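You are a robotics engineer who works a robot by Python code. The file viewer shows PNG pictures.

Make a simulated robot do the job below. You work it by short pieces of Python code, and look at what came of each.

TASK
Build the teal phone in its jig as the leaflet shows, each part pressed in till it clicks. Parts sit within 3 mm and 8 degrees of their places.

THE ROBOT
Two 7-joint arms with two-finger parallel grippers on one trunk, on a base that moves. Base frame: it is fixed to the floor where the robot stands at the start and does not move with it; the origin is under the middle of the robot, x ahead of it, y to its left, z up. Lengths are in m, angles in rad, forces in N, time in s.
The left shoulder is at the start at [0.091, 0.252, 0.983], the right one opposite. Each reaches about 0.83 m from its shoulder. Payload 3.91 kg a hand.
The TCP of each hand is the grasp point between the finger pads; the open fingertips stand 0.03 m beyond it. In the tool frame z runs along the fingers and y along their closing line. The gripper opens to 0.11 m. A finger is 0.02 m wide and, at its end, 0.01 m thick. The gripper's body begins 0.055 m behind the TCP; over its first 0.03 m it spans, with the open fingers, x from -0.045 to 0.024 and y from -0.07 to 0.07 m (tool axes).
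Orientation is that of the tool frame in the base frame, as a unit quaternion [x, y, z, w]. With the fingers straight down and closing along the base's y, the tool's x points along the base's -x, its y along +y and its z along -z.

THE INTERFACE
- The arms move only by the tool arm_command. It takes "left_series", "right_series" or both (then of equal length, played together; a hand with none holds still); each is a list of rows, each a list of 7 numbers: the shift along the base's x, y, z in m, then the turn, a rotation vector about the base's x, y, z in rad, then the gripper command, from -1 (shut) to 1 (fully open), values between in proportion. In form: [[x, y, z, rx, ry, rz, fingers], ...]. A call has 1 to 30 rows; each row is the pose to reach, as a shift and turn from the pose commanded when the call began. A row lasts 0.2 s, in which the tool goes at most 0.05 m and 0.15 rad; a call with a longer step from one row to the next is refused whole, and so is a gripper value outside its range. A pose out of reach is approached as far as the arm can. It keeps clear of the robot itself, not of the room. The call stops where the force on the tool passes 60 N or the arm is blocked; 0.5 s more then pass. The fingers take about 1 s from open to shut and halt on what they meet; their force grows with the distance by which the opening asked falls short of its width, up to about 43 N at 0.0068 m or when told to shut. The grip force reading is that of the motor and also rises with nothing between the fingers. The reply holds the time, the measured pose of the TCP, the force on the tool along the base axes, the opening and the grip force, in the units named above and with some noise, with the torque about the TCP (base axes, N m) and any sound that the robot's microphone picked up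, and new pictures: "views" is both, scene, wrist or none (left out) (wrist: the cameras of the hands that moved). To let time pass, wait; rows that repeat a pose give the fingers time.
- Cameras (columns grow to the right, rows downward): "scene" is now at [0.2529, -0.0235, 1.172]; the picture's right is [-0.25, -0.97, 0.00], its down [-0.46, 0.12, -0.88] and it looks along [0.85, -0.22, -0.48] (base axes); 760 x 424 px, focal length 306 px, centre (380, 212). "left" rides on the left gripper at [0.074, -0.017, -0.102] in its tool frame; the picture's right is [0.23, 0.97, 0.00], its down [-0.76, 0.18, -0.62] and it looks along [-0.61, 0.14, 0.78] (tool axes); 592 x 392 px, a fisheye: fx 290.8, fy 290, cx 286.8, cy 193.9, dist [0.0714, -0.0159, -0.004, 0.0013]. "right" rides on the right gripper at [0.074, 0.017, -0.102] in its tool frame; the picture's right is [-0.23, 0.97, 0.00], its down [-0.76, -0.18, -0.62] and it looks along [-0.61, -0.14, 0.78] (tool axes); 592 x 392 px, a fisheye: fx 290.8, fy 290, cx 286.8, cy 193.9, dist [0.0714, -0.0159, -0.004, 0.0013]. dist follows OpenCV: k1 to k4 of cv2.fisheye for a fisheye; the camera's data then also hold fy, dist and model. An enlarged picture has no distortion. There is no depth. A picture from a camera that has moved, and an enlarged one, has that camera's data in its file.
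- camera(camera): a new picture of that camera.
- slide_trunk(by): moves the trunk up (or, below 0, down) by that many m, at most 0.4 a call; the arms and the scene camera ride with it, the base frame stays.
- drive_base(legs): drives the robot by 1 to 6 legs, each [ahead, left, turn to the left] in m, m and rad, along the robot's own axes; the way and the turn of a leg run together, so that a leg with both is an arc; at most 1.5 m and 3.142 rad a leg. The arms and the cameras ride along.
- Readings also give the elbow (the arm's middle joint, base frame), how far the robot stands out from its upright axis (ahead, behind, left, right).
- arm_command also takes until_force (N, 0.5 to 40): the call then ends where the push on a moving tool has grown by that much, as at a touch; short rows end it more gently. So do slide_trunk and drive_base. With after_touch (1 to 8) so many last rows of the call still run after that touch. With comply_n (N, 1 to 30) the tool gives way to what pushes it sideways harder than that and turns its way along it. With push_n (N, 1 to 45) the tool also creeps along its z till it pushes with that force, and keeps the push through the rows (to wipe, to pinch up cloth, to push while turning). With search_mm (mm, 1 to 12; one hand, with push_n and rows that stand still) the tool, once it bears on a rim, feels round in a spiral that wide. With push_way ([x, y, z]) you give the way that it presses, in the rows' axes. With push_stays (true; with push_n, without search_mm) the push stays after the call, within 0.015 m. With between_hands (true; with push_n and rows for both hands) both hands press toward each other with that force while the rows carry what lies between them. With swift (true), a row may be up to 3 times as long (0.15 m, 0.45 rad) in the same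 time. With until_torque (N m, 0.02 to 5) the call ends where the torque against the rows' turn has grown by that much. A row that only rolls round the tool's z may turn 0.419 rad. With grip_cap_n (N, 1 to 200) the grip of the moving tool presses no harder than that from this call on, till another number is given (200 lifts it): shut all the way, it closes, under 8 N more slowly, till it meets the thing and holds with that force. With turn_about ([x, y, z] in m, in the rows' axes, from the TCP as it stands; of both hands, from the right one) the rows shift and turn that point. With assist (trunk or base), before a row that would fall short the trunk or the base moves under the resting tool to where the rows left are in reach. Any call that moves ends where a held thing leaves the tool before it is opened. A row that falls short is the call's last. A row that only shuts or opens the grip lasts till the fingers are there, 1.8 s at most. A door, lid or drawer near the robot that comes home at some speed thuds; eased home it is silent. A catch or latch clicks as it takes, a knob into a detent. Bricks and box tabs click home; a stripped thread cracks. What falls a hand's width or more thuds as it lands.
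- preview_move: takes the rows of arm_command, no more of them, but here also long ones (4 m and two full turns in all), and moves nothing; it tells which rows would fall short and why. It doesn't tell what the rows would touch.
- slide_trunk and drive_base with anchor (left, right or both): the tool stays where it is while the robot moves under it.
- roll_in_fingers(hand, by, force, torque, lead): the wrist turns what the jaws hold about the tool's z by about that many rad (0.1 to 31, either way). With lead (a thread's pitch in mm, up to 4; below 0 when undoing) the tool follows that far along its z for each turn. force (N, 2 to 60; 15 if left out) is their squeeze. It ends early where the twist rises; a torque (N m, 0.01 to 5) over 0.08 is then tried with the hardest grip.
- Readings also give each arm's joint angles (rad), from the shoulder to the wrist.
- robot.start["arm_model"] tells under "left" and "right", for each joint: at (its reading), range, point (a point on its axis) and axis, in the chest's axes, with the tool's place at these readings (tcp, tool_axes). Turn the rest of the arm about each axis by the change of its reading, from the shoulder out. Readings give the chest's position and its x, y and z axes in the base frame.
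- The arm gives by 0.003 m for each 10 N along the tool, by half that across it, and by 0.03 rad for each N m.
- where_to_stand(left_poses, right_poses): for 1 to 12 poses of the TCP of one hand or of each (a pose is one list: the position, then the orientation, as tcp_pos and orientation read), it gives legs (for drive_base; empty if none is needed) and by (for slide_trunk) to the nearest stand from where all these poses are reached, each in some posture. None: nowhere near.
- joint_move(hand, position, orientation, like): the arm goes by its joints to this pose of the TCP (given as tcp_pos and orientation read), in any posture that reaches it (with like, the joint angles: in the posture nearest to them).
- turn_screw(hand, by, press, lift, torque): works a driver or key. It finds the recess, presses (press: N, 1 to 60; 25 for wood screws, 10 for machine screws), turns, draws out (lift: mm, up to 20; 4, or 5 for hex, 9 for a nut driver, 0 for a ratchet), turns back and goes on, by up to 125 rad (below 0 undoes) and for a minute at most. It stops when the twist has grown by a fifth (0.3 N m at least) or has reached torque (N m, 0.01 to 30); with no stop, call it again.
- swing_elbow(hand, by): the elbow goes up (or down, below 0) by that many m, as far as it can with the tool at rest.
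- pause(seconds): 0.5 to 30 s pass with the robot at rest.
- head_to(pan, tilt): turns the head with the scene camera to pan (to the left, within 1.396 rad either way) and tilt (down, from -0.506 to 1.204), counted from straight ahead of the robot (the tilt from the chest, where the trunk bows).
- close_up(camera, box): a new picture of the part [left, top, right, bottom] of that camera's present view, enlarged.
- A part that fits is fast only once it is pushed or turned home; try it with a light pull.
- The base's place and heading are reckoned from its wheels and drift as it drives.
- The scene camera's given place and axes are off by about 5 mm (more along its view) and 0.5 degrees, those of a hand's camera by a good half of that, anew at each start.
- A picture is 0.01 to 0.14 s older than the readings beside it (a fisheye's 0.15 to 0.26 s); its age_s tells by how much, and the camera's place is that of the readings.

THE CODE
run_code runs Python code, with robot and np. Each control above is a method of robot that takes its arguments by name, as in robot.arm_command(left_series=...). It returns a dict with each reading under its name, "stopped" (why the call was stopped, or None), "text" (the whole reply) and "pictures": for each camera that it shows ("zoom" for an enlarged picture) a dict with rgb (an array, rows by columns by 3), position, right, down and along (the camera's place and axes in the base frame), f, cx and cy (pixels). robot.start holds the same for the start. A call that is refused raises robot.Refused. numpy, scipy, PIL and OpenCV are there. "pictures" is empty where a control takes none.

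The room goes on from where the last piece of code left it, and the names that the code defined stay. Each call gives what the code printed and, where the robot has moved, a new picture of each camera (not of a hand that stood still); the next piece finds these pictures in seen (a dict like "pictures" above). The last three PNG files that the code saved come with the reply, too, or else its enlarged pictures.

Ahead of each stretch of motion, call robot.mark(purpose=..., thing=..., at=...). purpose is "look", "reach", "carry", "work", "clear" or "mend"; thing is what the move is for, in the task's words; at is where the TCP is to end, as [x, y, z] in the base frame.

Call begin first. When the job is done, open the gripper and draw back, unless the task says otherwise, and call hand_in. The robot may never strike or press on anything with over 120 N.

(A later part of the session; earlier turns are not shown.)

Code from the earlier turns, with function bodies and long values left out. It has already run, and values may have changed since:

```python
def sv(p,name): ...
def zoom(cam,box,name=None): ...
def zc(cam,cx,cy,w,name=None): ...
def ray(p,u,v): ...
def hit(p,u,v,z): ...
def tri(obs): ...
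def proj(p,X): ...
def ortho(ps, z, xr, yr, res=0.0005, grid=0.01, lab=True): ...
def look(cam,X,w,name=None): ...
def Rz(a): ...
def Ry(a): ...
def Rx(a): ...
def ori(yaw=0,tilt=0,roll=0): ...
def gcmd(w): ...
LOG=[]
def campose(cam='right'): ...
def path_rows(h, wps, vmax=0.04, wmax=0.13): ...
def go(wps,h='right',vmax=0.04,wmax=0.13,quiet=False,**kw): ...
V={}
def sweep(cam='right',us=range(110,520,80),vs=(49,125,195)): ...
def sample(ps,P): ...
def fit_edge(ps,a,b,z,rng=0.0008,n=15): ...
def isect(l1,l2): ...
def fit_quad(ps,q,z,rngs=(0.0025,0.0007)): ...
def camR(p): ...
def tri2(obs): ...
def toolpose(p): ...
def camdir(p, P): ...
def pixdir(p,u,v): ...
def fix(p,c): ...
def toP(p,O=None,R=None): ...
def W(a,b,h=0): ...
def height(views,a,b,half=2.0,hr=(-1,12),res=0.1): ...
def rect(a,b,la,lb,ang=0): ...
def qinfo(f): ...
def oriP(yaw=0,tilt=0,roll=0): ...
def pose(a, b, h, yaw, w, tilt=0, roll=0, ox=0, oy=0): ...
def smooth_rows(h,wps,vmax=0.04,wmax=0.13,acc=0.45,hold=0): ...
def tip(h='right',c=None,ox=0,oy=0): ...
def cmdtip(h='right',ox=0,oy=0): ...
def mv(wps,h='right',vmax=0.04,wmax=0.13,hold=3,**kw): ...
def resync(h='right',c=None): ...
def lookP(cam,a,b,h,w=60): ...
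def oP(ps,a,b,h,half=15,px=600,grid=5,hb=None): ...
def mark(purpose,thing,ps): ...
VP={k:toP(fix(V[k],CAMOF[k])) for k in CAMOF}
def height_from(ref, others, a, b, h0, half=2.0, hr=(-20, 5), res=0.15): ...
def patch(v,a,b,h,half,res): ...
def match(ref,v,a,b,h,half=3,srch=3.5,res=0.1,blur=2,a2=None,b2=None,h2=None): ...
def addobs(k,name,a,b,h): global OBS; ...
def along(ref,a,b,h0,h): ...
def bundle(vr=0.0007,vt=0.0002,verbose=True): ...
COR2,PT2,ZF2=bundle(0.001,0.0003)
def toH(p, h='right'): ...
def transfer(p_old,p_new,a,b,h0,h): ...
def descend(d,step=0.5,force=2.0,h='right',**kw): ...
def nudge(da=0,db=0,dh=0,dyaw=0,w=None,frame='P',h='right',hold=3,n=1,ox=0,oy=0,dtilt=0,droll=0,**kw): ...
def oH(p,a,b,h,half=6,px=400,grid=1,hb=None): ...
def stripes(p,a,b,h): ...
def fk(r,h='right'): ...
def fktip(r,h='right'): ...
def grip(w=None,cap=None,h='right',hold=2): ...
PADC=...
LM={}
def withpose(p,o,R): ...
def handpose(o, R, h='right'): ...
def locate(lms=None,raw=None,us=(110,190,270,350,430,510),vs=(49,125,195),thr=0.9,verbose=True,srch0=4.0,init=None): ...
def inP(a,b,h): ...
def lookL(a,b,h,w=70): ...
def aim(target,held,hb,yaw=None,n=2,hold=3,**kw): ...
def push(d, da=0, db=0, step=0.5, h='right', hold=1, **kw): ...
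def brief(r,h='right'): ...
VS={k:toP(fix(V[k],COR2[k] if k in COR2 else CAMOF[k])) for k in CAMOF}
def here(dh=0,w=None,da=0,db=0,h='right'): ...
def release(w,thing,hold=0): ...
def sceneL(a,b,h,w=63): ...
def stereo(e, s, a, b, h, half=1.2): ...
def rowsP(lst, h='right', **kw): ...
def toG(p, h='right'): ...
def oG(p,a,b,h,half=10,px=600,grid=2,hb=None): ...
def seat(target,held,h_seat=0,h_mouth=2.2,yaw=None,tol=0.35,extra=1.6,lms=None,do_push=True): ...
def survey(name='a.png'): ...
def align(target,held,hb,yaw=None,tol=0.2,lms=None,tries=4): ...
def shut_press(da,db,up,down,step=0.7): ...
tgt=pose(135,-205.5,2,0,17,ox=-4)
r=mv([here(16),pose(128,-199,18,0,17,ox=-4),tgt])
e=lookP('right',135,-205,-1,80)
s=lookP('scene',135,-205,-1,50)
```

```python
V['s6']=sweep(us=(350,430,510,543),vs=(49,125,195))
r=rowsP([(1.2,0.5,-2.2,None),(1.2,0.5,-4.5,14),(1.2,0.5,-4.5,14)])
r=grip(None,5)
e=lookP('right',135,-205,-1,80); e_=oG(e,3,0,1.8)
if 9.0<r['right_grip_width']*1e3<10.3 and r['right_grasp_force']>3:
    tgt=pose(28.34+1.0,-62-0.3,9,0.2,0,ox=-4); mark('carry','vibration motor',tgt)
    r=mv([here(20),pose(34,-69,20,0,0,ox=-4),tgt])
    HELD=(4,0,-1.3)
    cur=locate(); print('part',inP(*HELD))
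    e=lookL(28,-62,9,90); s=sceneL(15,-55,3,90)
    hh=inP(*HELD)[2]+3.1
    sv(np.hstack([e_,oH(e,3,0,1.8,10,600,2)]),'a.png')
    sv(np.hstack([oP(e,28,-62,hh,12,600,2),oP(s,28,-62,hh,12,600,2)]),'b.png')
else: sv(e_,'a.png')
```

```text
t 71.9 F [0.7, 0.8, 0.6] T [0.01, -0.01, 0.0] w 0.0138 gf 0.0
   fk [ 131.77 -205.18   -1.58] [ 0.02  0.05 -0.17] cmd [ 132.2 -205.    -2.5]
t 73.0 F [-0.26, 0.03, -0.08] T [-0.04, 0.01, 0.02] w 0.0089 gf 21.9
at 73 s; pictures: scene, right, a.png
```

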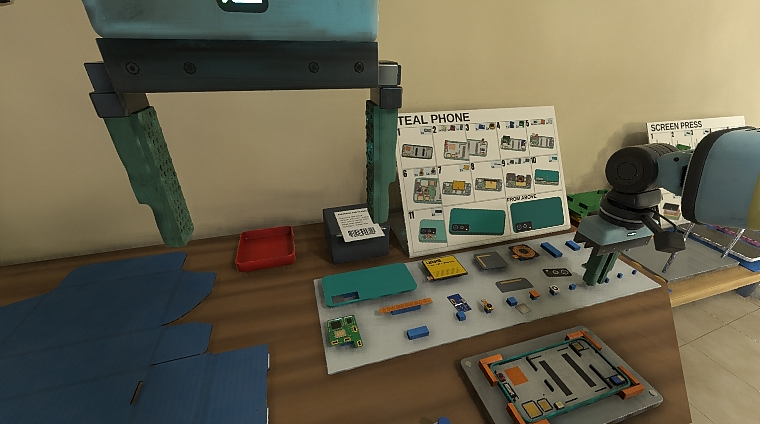

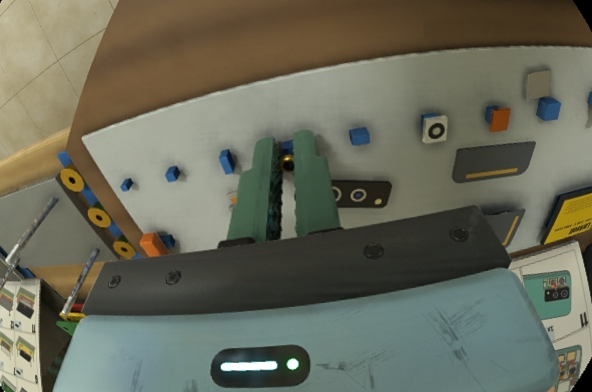

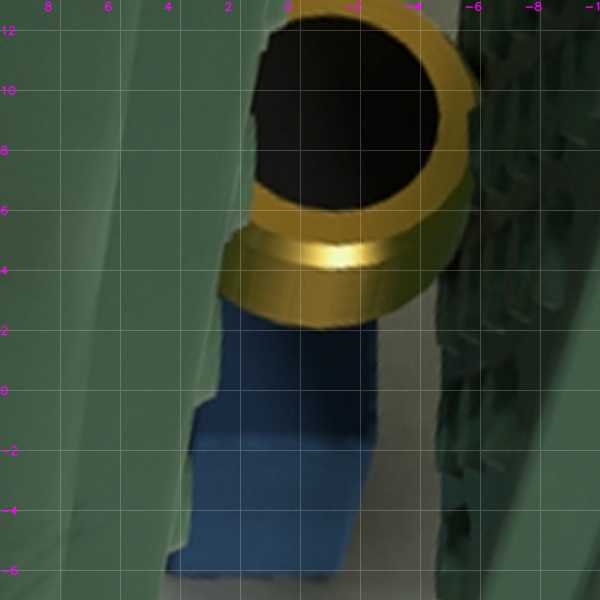

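```python
r=robot.pause(seconds=0.6); brief(r)
e=lookP('right',135,-205,5,70)
sv(np.hstack([oH(e,4,0,10,10,592,2),e['rgb']]),'a.png')
l=lookP('left',135,-205,5,30); s=lookP('scene',135,-205,5,40)
sv(l,'b.png'); sv(s,'c.png')
```

```text
t 73.6 F [0.04, 0.02, 0.07] T [0.05, 0.01, 0.0] w 0.0089 gf 21.7
at 74 s; pictures: scene, a.png, b.png, c.png
```

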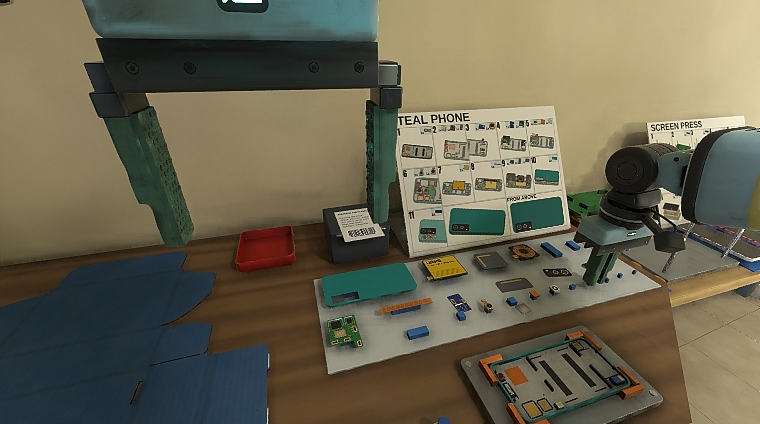

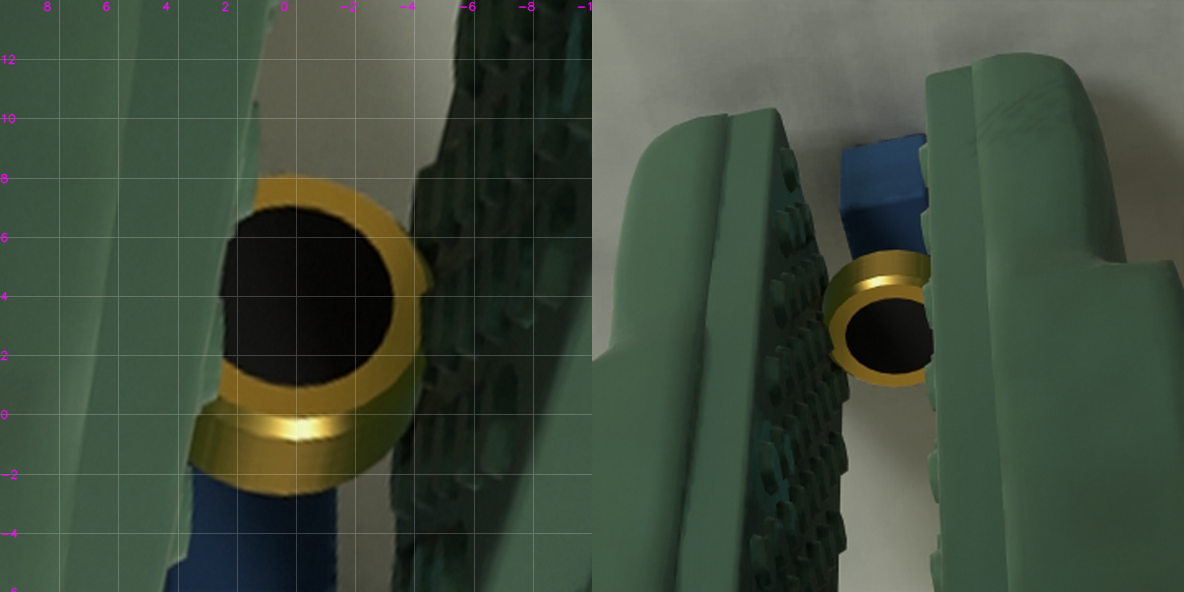

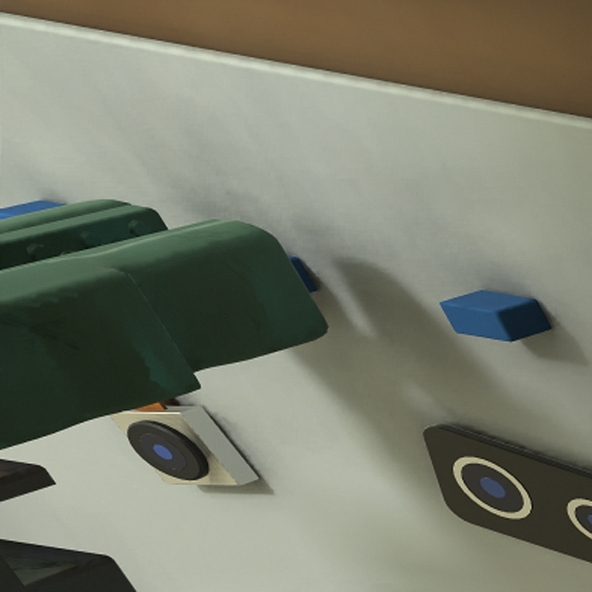

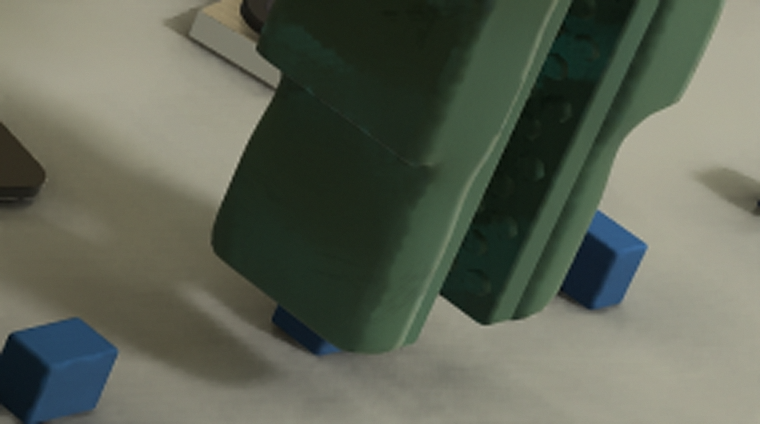

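```python
tgt=pose(112,-185,-12.6,0,0); mark('mend','vibration motor',tgt)
r=mv([here(3),pose(113,-186,0,0,0),tgt],vmax=0.02,hold=1)
r=grip(13,hold=3)
e=lookP('right',116,-185,-10,80); s=lookP('scene',112,-185,-10,50)
sv(np.hstack([oH(e,3,0,2.8,12,600,2),oP(s,108,-188,-13,18,600,2)]),'a.png'); print(fktip(r))
```

```text
t 74.9 F [0.5, -0.3, 0.2] T [-0.02, 0.0, 0.02] w 0.0089 gf 21.8
   tip [ 111.19 -183.56  -12.22] [ 0.01  0.04 -0.1 ] cmd [ 112.  -185.   -12.6]
t 76.1 F [-0.03, 0.02, -0.23] T [-0.05, -0.01, 0.02] w 0.0127 gf 0.0
(array([ 111.17, -185.68,  -11.26]), array([ 0.02,  0.09, -0.16]))
at 76 s; pictures: scene, right, a.png
```

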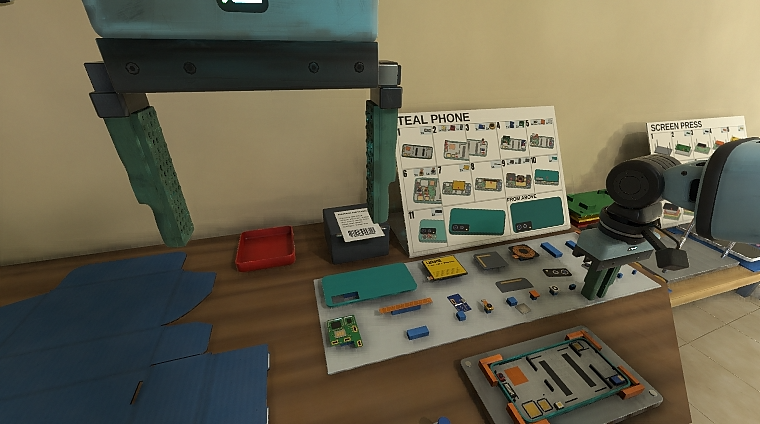

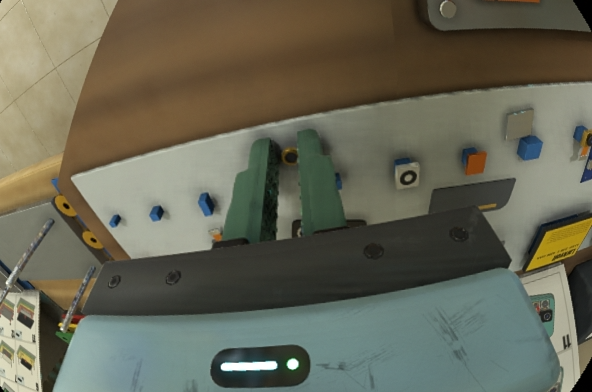

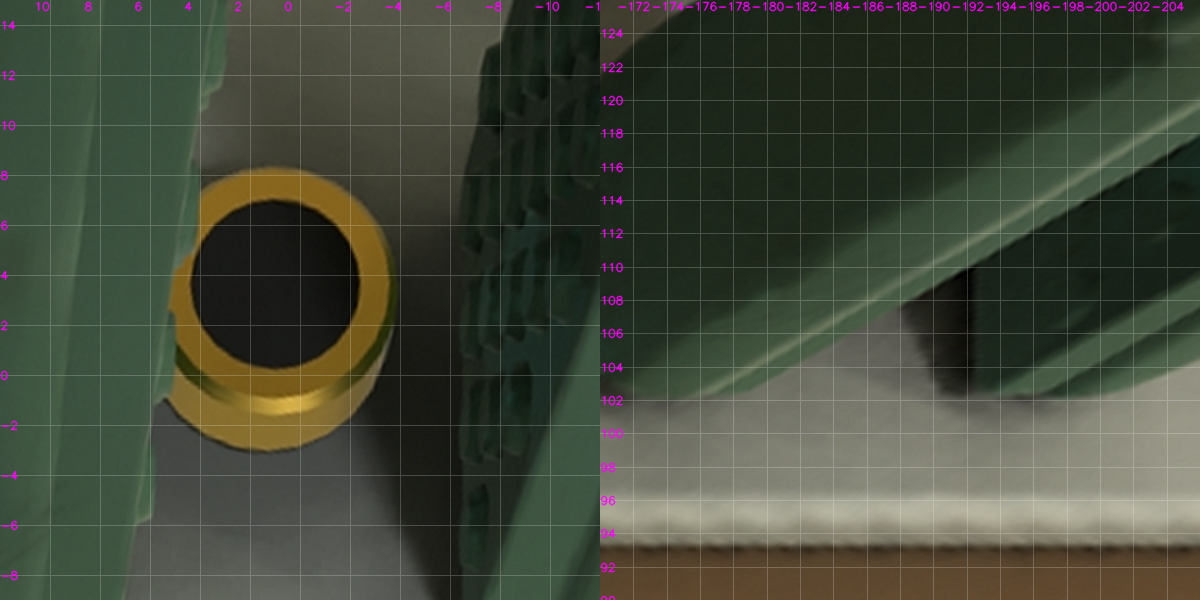

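```python
r=rowsP([(0,0.8,0,None),(0,0.8,0,9.0),(0,0.8,0,9.0),(0,0.8,0,9.0),(0,0.8,0,9.0),(0,0.8,0,9.0)])
e=lookP('right',116,-185,-10,80); e_=oH(e,3,0,2.4,10,600,2)
if 9.0<r['right_grip_width']*1e3<10.3 and 1.5<r['right_grasp_force']<9:
    tgt=pose(28.34+1.0,-62-0.3,8.5,0.2,9,ox=-3.8); mark('carry','vibration motor',tgt)
    r=mv([here(26),pose(34,-69,18,0,9,ox=-3.8),tgt])
    HELD=(3.85,0,-0.6)
    cur=locate(); print('part',inP(*HELD))
    e=lookL(28,-62,9,90); s=sceneL(15,-55,3,90)
    hh=inP(*HELD)[2]+3.0
    sv(np.hstack([e_,oH(e,3,0,2.4,10,600,2)]),'a.png')
    sv(np.hstack([oP(e,28,-62,hh,12,600,2),oP(s,28,-62,hh,12,600,2)]),'b.png')
else: sv(e_,'a.png')
```

```text
t 77.9 F [-0.2, 0.01, 0.68] T [0.01, -0.02, -0.03] w 0.0098 gf 2.0
   fk [ 111.77 -184.44  -11.2 ] [ 0.04  0.02 -0.18] cmd [ 112.  -184.2  -12.6]
t 80.0 F [0.17, -0.02, 0.21] T [-0.04, 0.02, 0.0] w 0.0098 gf 2.1
   tip [ 25.32 -62.36   8.87] [ 0.22  0.09 -0.28] cmd [ 25.54 -62.31   8.5 ]
located 12 med err 0.029 max 0.05 tip [ 24.54 -62.73   8.74] [-0.19 -0.02 -0.13] tip-cmd [-1.   -0.42  0.24]
part [ 28.3894 -62.7453   8.1364]
scene shift [0.79 1.01] 7 8
at 80 s; pictures: scene, right, a.png, b.png
```

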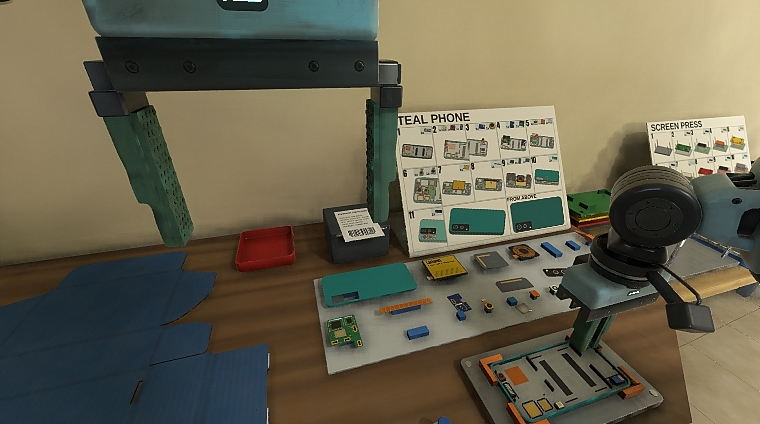

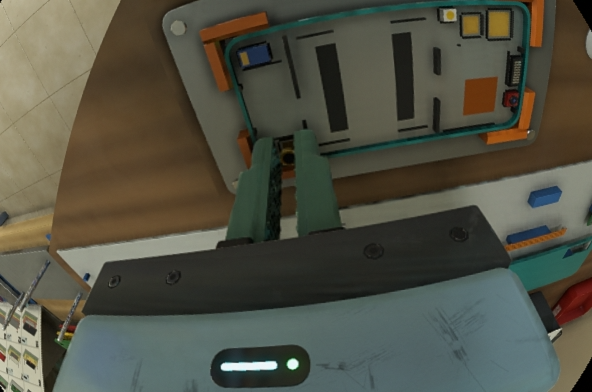

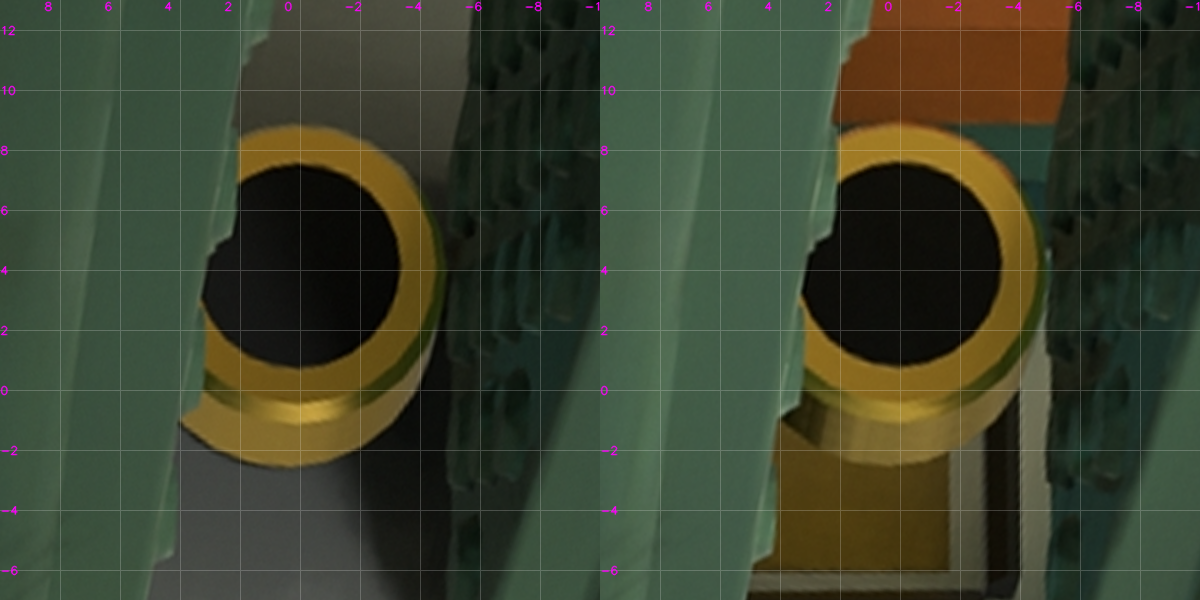

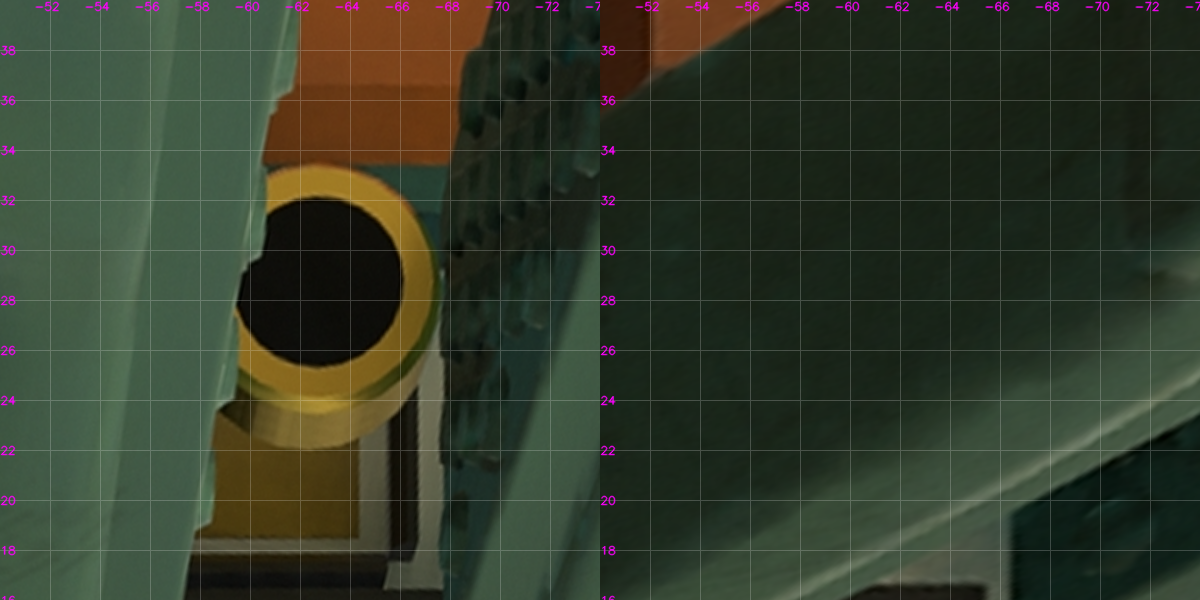

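```python
HELD=(4.1,0,-0.55)
if align(PADC['motor'],HELD,4.95,tol=0.36,tries=2):
    grip(13.2,hold=3)
e=lookL(28,-62,5,90)
sv(np.hstack([oP(e,28.3,-62,4.4,10,600,2)]),'b.png')
V6=toP(fix(V['s6'],'right'))
VS['s3']=toP(fix(V['s3'],COR2['s3']))
sv(np.hstack([oP(VS['s3'],158,50,-14.6,30,700,5),oP(VS['S0'],158,50,-14.6,30,700,5)]),'a.png')
```

```text
step [-0.3   0.75 -3.24] 0
t 81.1 F [-0.21, 0.02, 0.34] T [-0.01, -0.04, 0.0] w 0.0098 gf 2.5
   tip [ 25.26 -61.21   5.92] [ 0.11  0.07 -0.06] cmd [ 25.24 -61.57   5.26]
located 12 med err 0.028 max 0.05 tip [ 24.4  -62.71   5.39] [-0.15  0.02 -0.09] tip-cmd [-0.84 -1.14  0.13]
part [ 28.5  -62.72   4.84]
step [-0.16  0.72  0.11] 0
t 82.0 F [0.22, 0.66, -0.16] T [0.01, 0.02, 0.0] w 0.0098 gf 1.8
   tip [ 24.92 -61.9    6.05] [ 0.15  0.09 -0.23] cmd [ 25.08 -60.84   5.37]
located 12 med err 0.027 max 0.05 tip [ 24.74 -61.68   5.49] [-0.14  0.02 -0.1 ] tip-cmd [-0.34 -0.84  0.12]
part [ 28.84 -61.69   4.94]
at 82 s; pictures: scene, right, b.png, a.png
```

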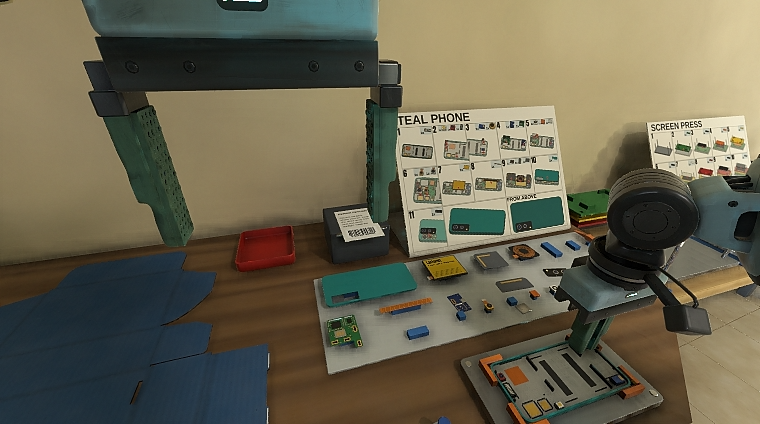

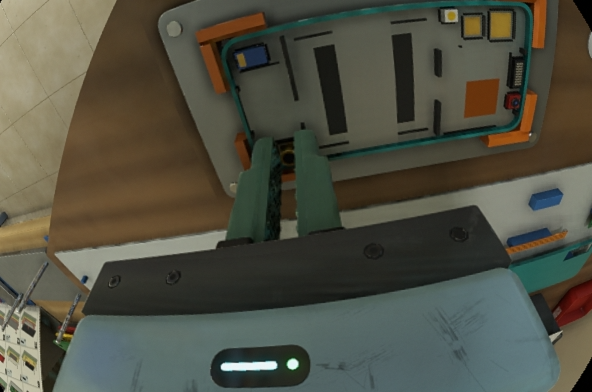

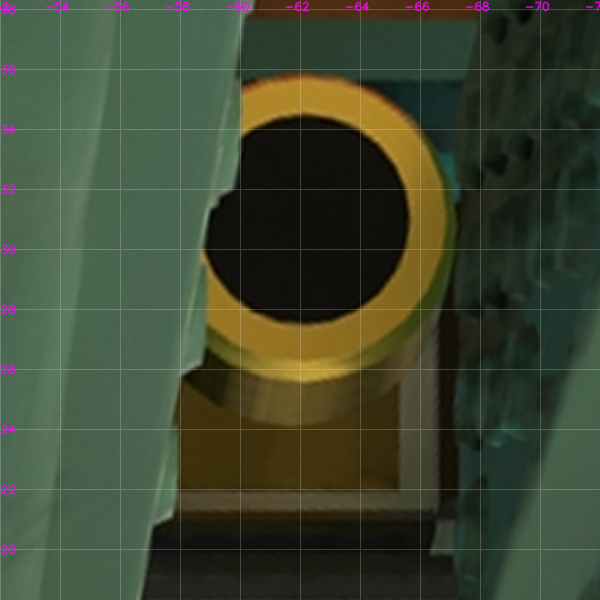

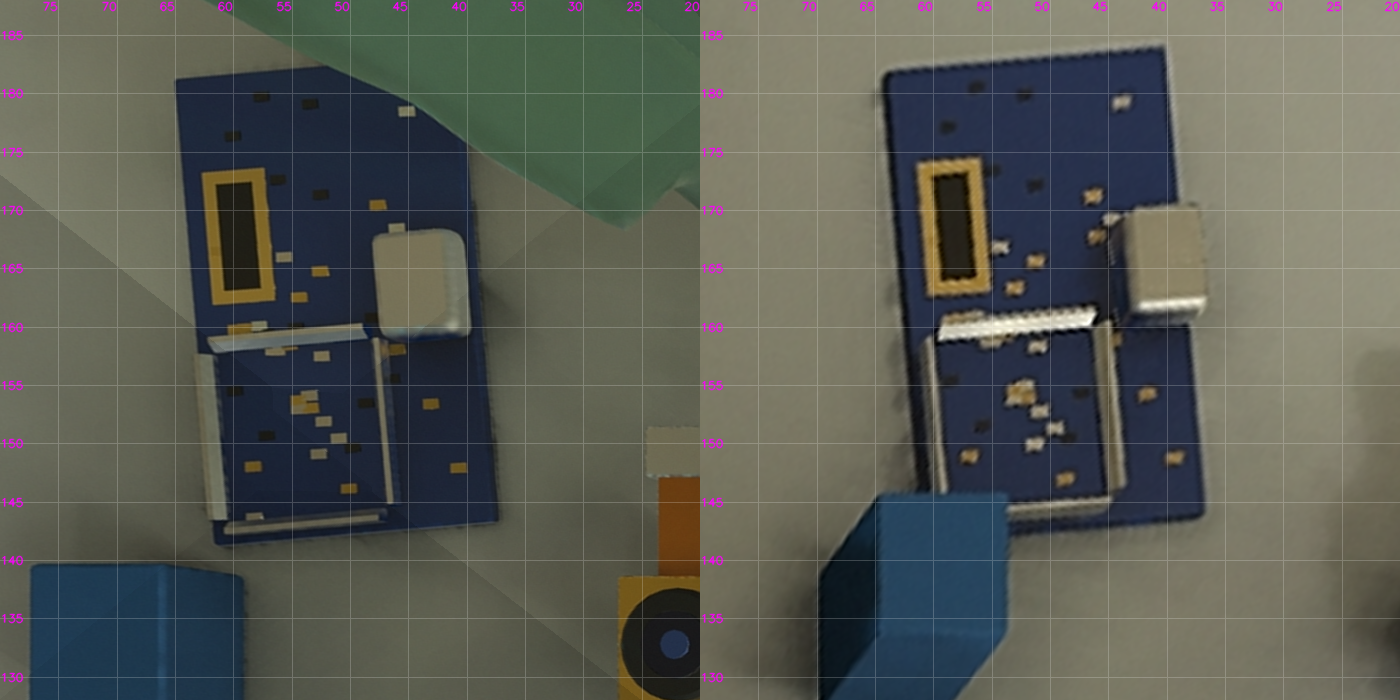

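```python
nudge(-0.35,-0.1,-0.1); locate(); p=inP(*HELD); print(p)
if np.abs(p[:2]-PADC['motor']).max()<0.45:
    grip(13.2,hold=3)
e=lookL(28,-62,5,90)
sv(np.hstack([oP(e,28.3,-62,4.4,10,600,2)]),'b.png')
```

```text
t 82.9 F [0.0, 0.13, 0.03] T [-0.01, -0.04, -0.01] w 0.0098 gf 2.1
   tip [ 24.7  -60.84   5.51] [ 0.16  0.03 -0.17] cmd [ 24.73 -60.94   5.27]
located 12 med err 0.029 max 0.05 tip [ 23.77 -61.41   5.49] [-0.16 -0.03 -0.09] tip-cmd [-0.96 -0.47  0.22]
[ 27.873  -61.4196   4.9469]
at 83 s; pictures: scene, b.png
```

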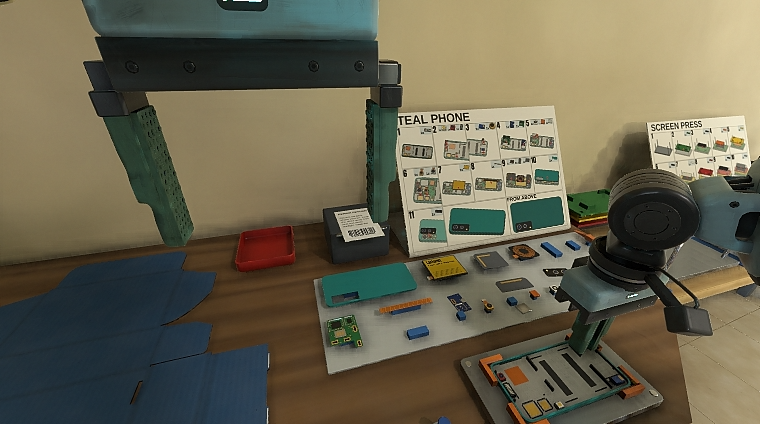

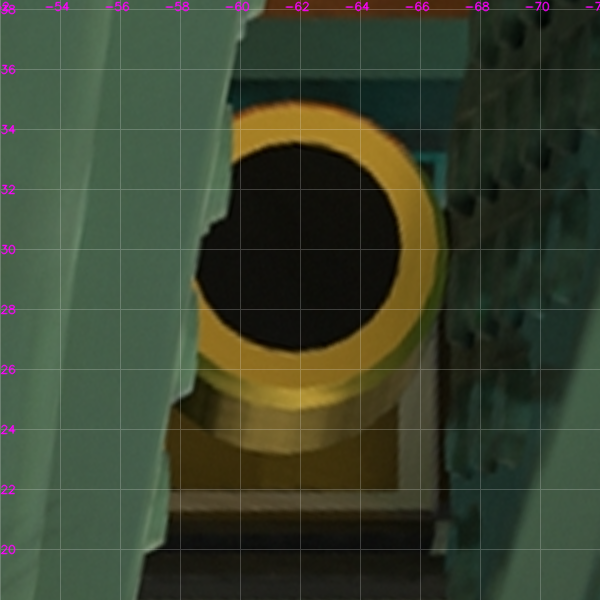

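```python
nudge(0.25,-0.35,0); locate(); p=inP(*HELD); print(p)
if np.abs(p[:2]-PADC['motor']).max()<0.52:
    grip(13.2,hold=3)
e=lookL(28,-62,5,90)
sv(np.hstack([oP(e,28.3,-62,4.4,10,600,2)]),'b.png')
for r_,c_,cm,h_ in LOG[-5:]: print(r_['right_joint angles'],r_['chest position'],r_['chest axes'][0])
```

```text
t 83.8 F [0.24, 0.16, -0.26] T [0.0, 0.01, 0.01] w 0.0098 gf 2.5
   tip [ 24.78 -60.85   5.5 ] [ 0.16  0.04 -0.17] cmd [ 24.98 -61.29   5.27]
located 12 med err 0.026 max 0.05 tip [ 23.79 -61.4    5.46] [-0.15 -0.02 -0.09] tip-cmd [-1.19 -0.11  0.19]
[ 27.888  -61.4118   4.9158]
[-0.119, 1.995, 0.721, 2.014, 1.81, -1.372, 0.66] [0.0753, -0.0006, 0.9958] [0.8026, 0.0, -0.5966]
[-0.126, 1.995, 0.717, 2.014, 1.805, -1.363, 0.66] [0.0754, -0.0006, 0.9958] [0.8026, 0.0, -0.5966]
[-0.127, 1.998, 0.717, 2.014, 1.806, -1.361, 0.661] [0.0754, -0.0006, 0.9958] [0.8025, 0.0, -0.5966]
[-0.124, 1.997, 0.717, 2.019, 1.805, -1.363, 0.665] [0.0753, -0.0006, 0.9958] [0.8026, 0.0, -0.5966]
[-0.126, 1.997, 0.717, 2.019, 1.805, -1.363, 0.665] [0.0754, -0.0006, 0.9958] [0.8026, 0.0, -0.5966]
at 84 s; pictures: scene, b.png
```

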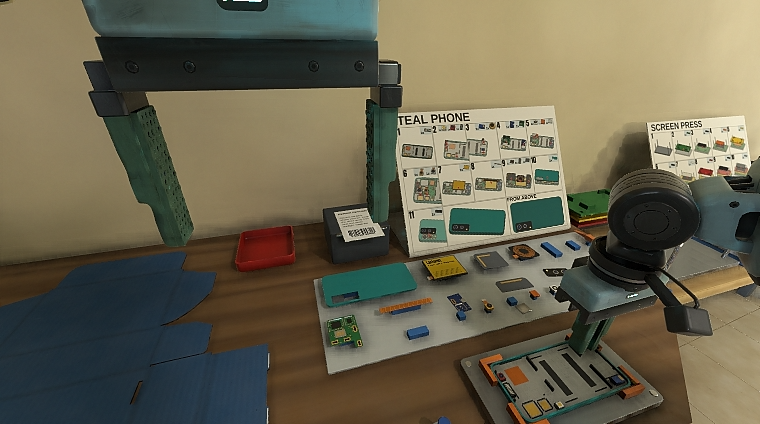

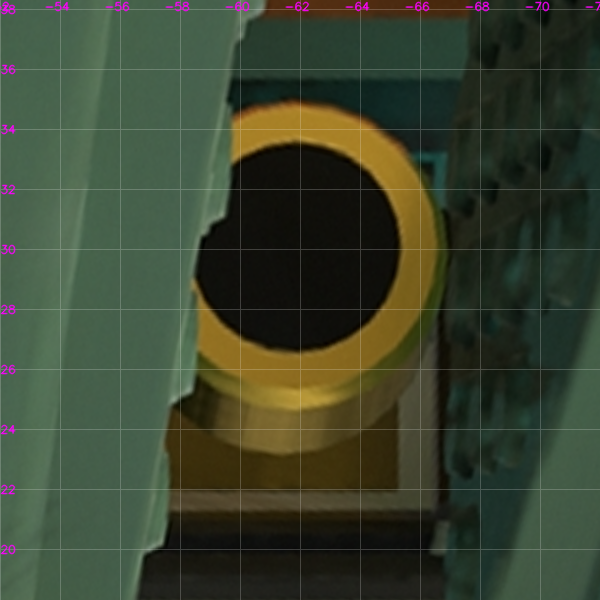

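```python
nudge(0.15,-0.3,0); locate(); p=inP(*HELD); print(p)
if np.abs(p[:2]-PADC['motor']).max()<0.62:
    grip(13.2,hold=3)
e=lookL(28,-62,5,90)
sv(np.hstack([oP(e,28.3,-62,4.4,10,600,2)]),'b.png')
```

```text
t 84.7 F [-0.06, 0.32, 0.71] T [0.0, -0.01, 0.0] w 0.0098 gf 2.0
   tip [ 24.94 -60.82   4.92] [ 0.14  0.09 -0.14] cmd [ 25.13 -61.59   5.27]
located 12 med err 0.027 max 0.05 tip [ 24.21 -62.1    5.03] [-0.12  0.02 -0.06] tip-cmd [-0.92 -0.51 -0.24]
[ 28.3067 -62.1095   4.4767]
t 85.7 F [0.16, 0.06, -0.04] T [-0.02, 0.01, -0.01] w 0.0136 gf 0.1
at 86 s; pictures: scene, right, b.png
```

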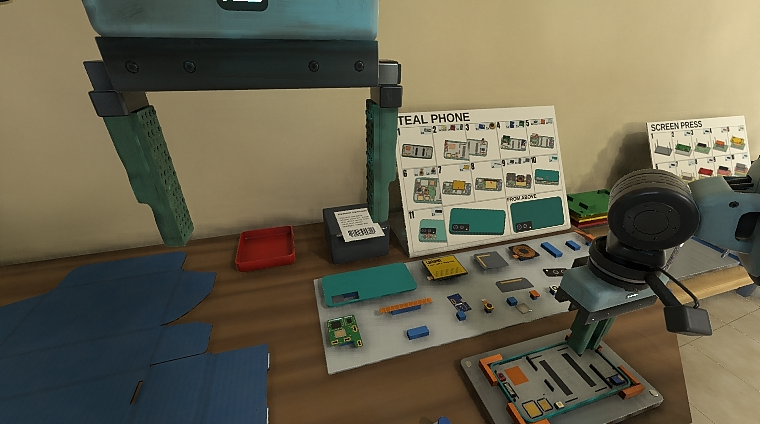

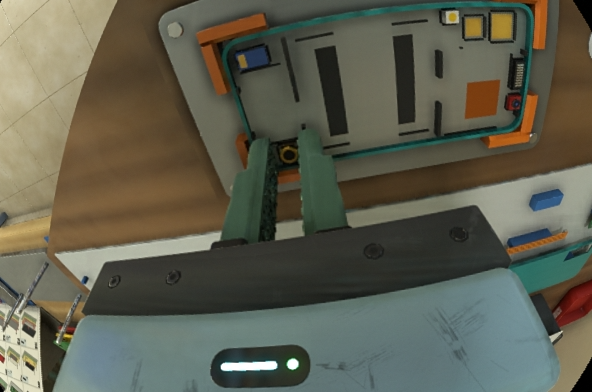

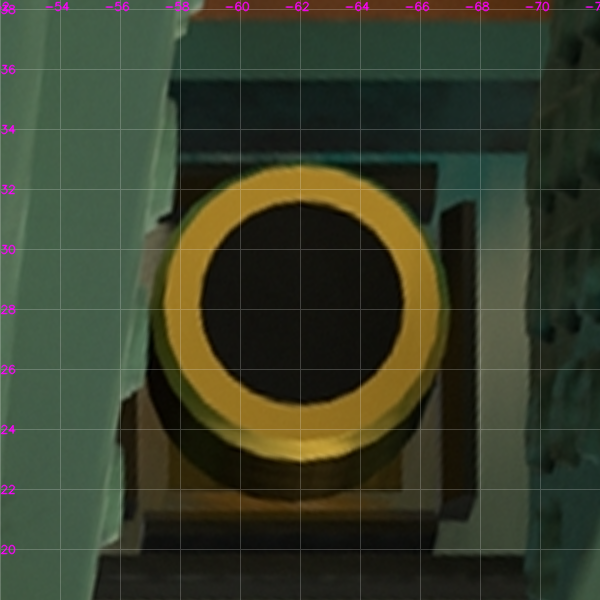

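```python
mark('work','vibration motor',pose(22,-64,3,0,0))
r=shut_press(-2.4,-2.1,1.2,3.8)
cur=locate()
# leaflet steps 4 and 5 again, rectified
a1=zc('scene',515,140,42); a2=zc('scene',543,138,42); a3=zc('scene',457,187,42); a4=zc('scene',489,184,42)
sv(np.vstack([np.hstack([a1['rgb'],a2['rgb']]),np.hstack([a3['rgb'],a4['rgb']])]),'a.png')
l=lookP('left',150,250,-3,50); s=lookP('scene',150,250,-3,70)
sv(np.hstack([oP(l,150,250,-3,35,700,5),oP(s,150,250,-3,35,700,5)]),'b.png')
sv(oP(VP['s1'],2,48,0,40,800,5),'c.png')
```

```text
t 89.0 F [-0.43, -0.75, 4.67] T [0.0, -0.01, -0.02] w 0.0 gf 13.4
   > heard: snap
   fk [ 22.94 -64.44   4.83] [ 0.16 -0.27 -0.28] cmd [ 22.73 -63.69   1.47]
located 12 med err 0.03 max 0.05 tip [ 21.65 -64.05   3.22] [-0.07 -0.2  -0.15] tip-cmd [-1.08 -0.36  1.75]
at 89 s; pictures: scene, right, a.png, b.png, c.png
```

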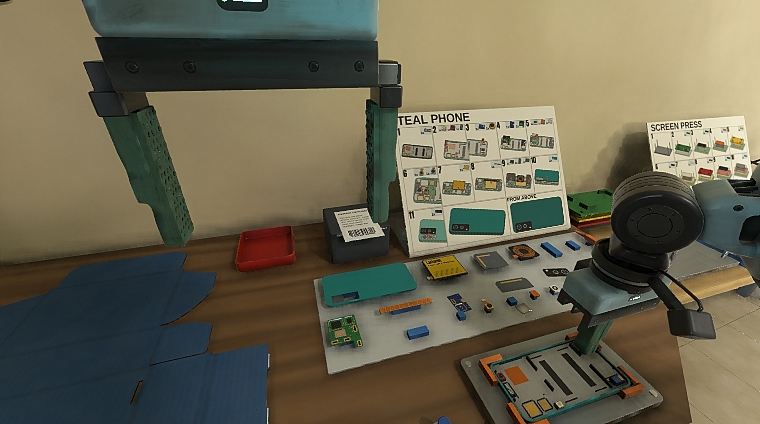

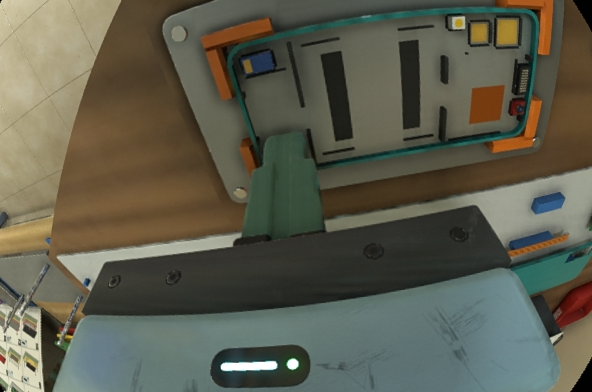

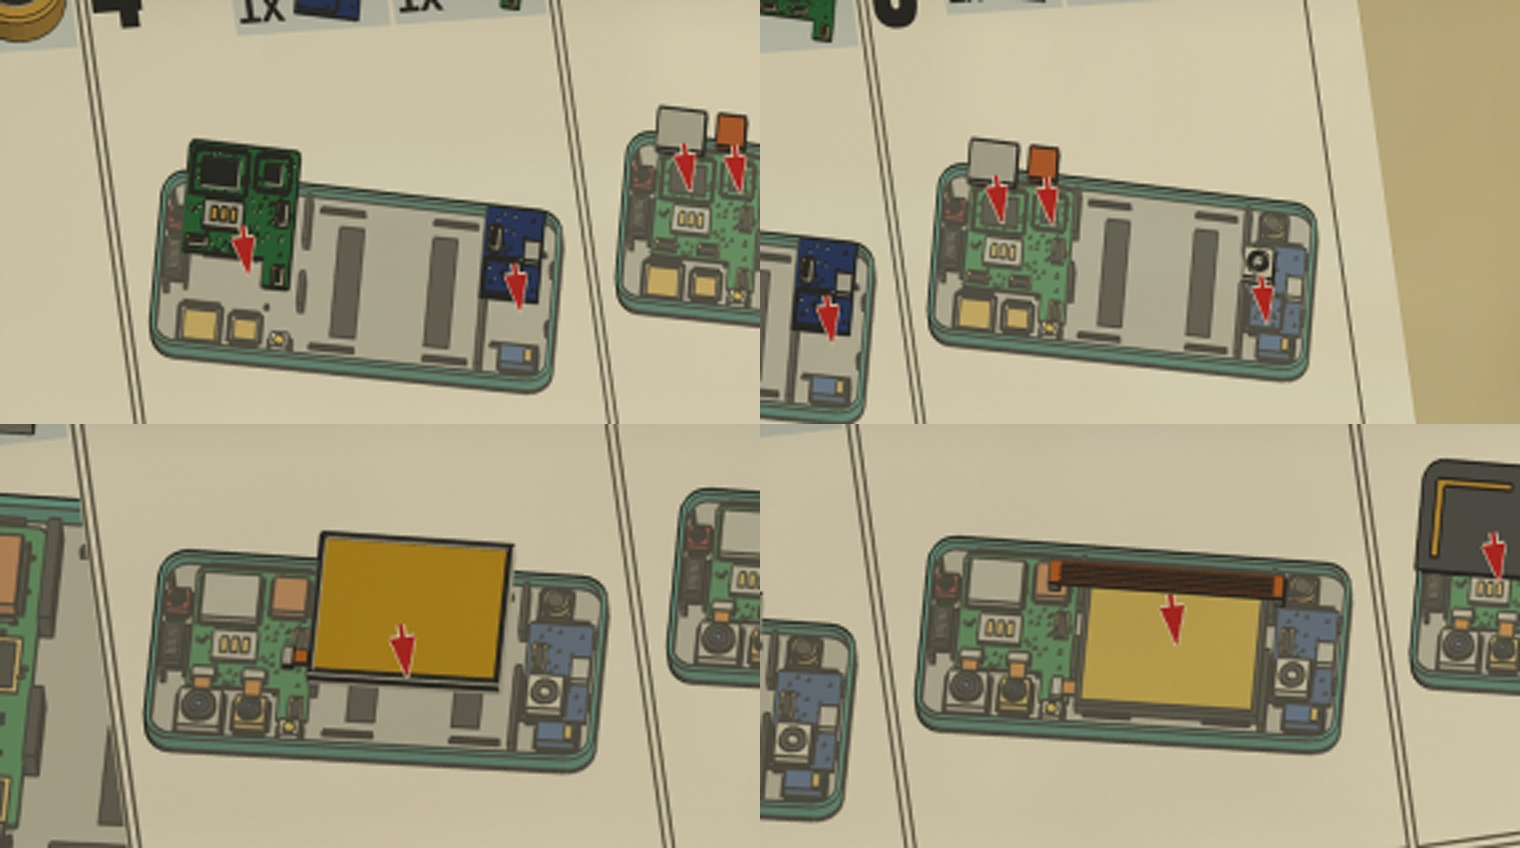

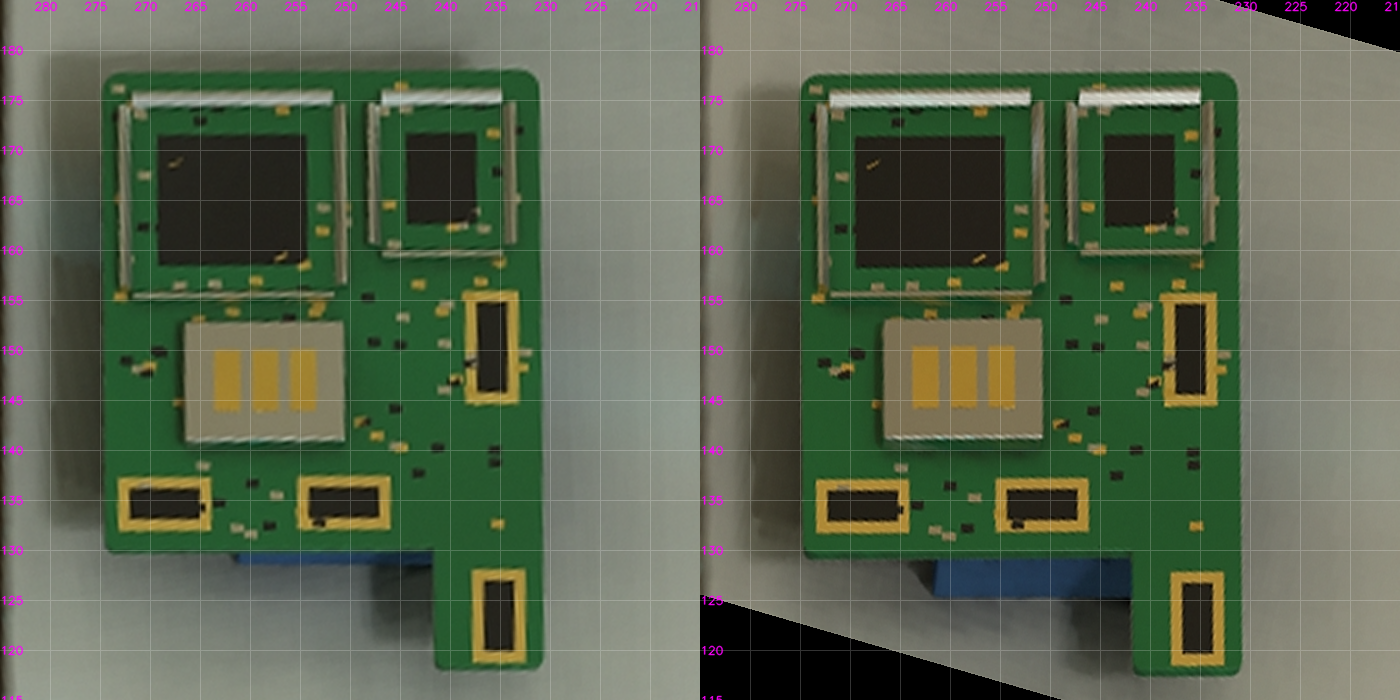

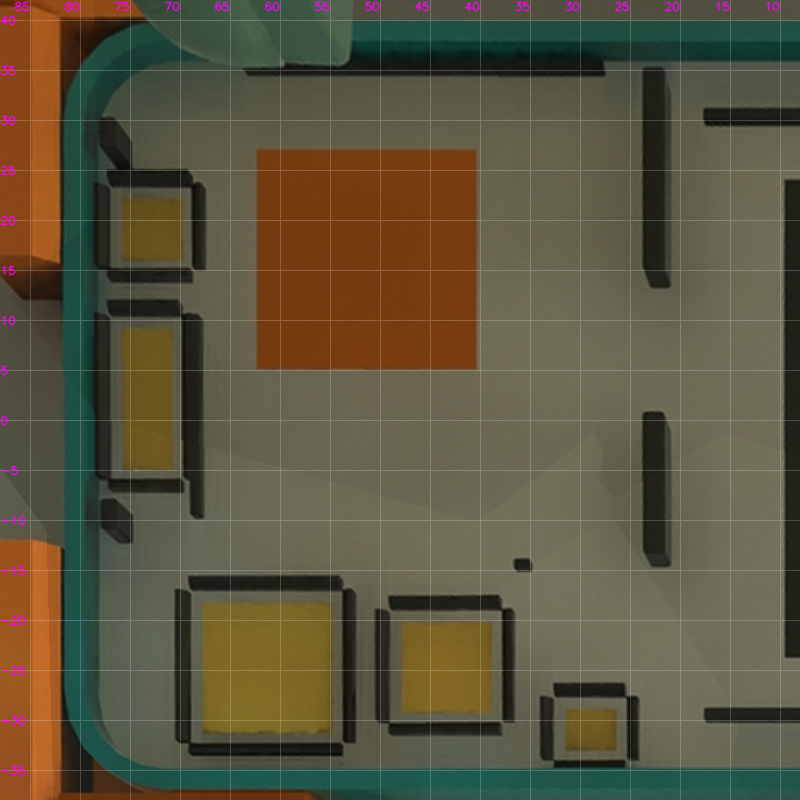

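```python
for i in range(4): LM.pop('motor%d'%i)
def prev(wps,h='right'):
    rows=smooth_rows(h,wps,0.08,0.26); return robot.preview_move(**{h+'_series':rows[:30]})['text']
print('sub',prev([here(16),pose(155,45,18,94.8,16),pose(163,50,-12,94.8,16)]))
print('main',prev([here(16),pose(140,245,18,0,24),pose(144,258,-3,0,24)]))
print('main90',prev([here(16),pose(140,245,18,90,24),pose(154,250,-3,90,24)]))
print('flex',prev([here(16),pose(165,135,18,90,24),pose(172,146,-3,90,24)]))
print('batt',prev([here(16),pose(235,35,18,90,24),pose(243,42,-3,90,24)]))
print('cover',prev([here(16),pose(235,185,18,90,24),pose(243,193,-3,90,24)]))
print('cover-90',prev([here(16),pose(235,185,18,-90,24),pose(243,193,-3,-90,24)]))
print(r['right_elbow'],r['left_elbow'],r['left_tcp_pos'])
```

```text
sub every row is in reach
main right hand would fall short: row 5, 6, 7 (row 5: joint 2 at its end (1 is at the shoulder); short by 0.02 m and 0.0 rad; another posture of the arm reaches the last pose; with assist the robot looks for a place from which the rows are in reach)
main90 right hand would fall short: row 7, 8, 9 (row 7: joint 2 at its end (1 is at the shoulder); short by 0.039 m and 0.175 rad; another posture of the arm reaches the last pose; with assist the robot looks for a place from which the rows are in reach)
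flex right hand would fall short: row 8, 9 (row 8: joint 2 at its end (1 is at the shoulder); short by 0.011 m and 0.07 rad; another posture of the arm reaches the last pose; with assist the robot looks for a place from which the rows are in reach)
batt right hand would fall short: row 8, 9 (row 8: joint 2 at its end (1 is at the shoulder); short by 0.012 m and 0.07 rad; another posture of the arm reaches the last pose; with assist the robot looks for a place from which the rows are in reach)
cover right hand would fall short: row 7, 8, 9 (row 7: joint 2 at its end (1 is at the shoulder); short by 0.049 m and 0.209 rad; another posture of the arm reaches the last pose; with assist the robot looks for a place from which the rows are in reach)
cover-90 right hand would fall short: row 6, 7, 8, 9 (row 6: joint 2 at its end (1 is at the shoulder); short by 0.005 m and 0.017 rad; another posture of the arm reaches the last pose; with assist the robot looks for a place from which the rows are in reach)
[0.2101, -0.549, 1.0794] [0.3818, 0.2629, 1.1465] [0.4308, -0.0081, 1.099]
at 89 s; pictures: scene
```

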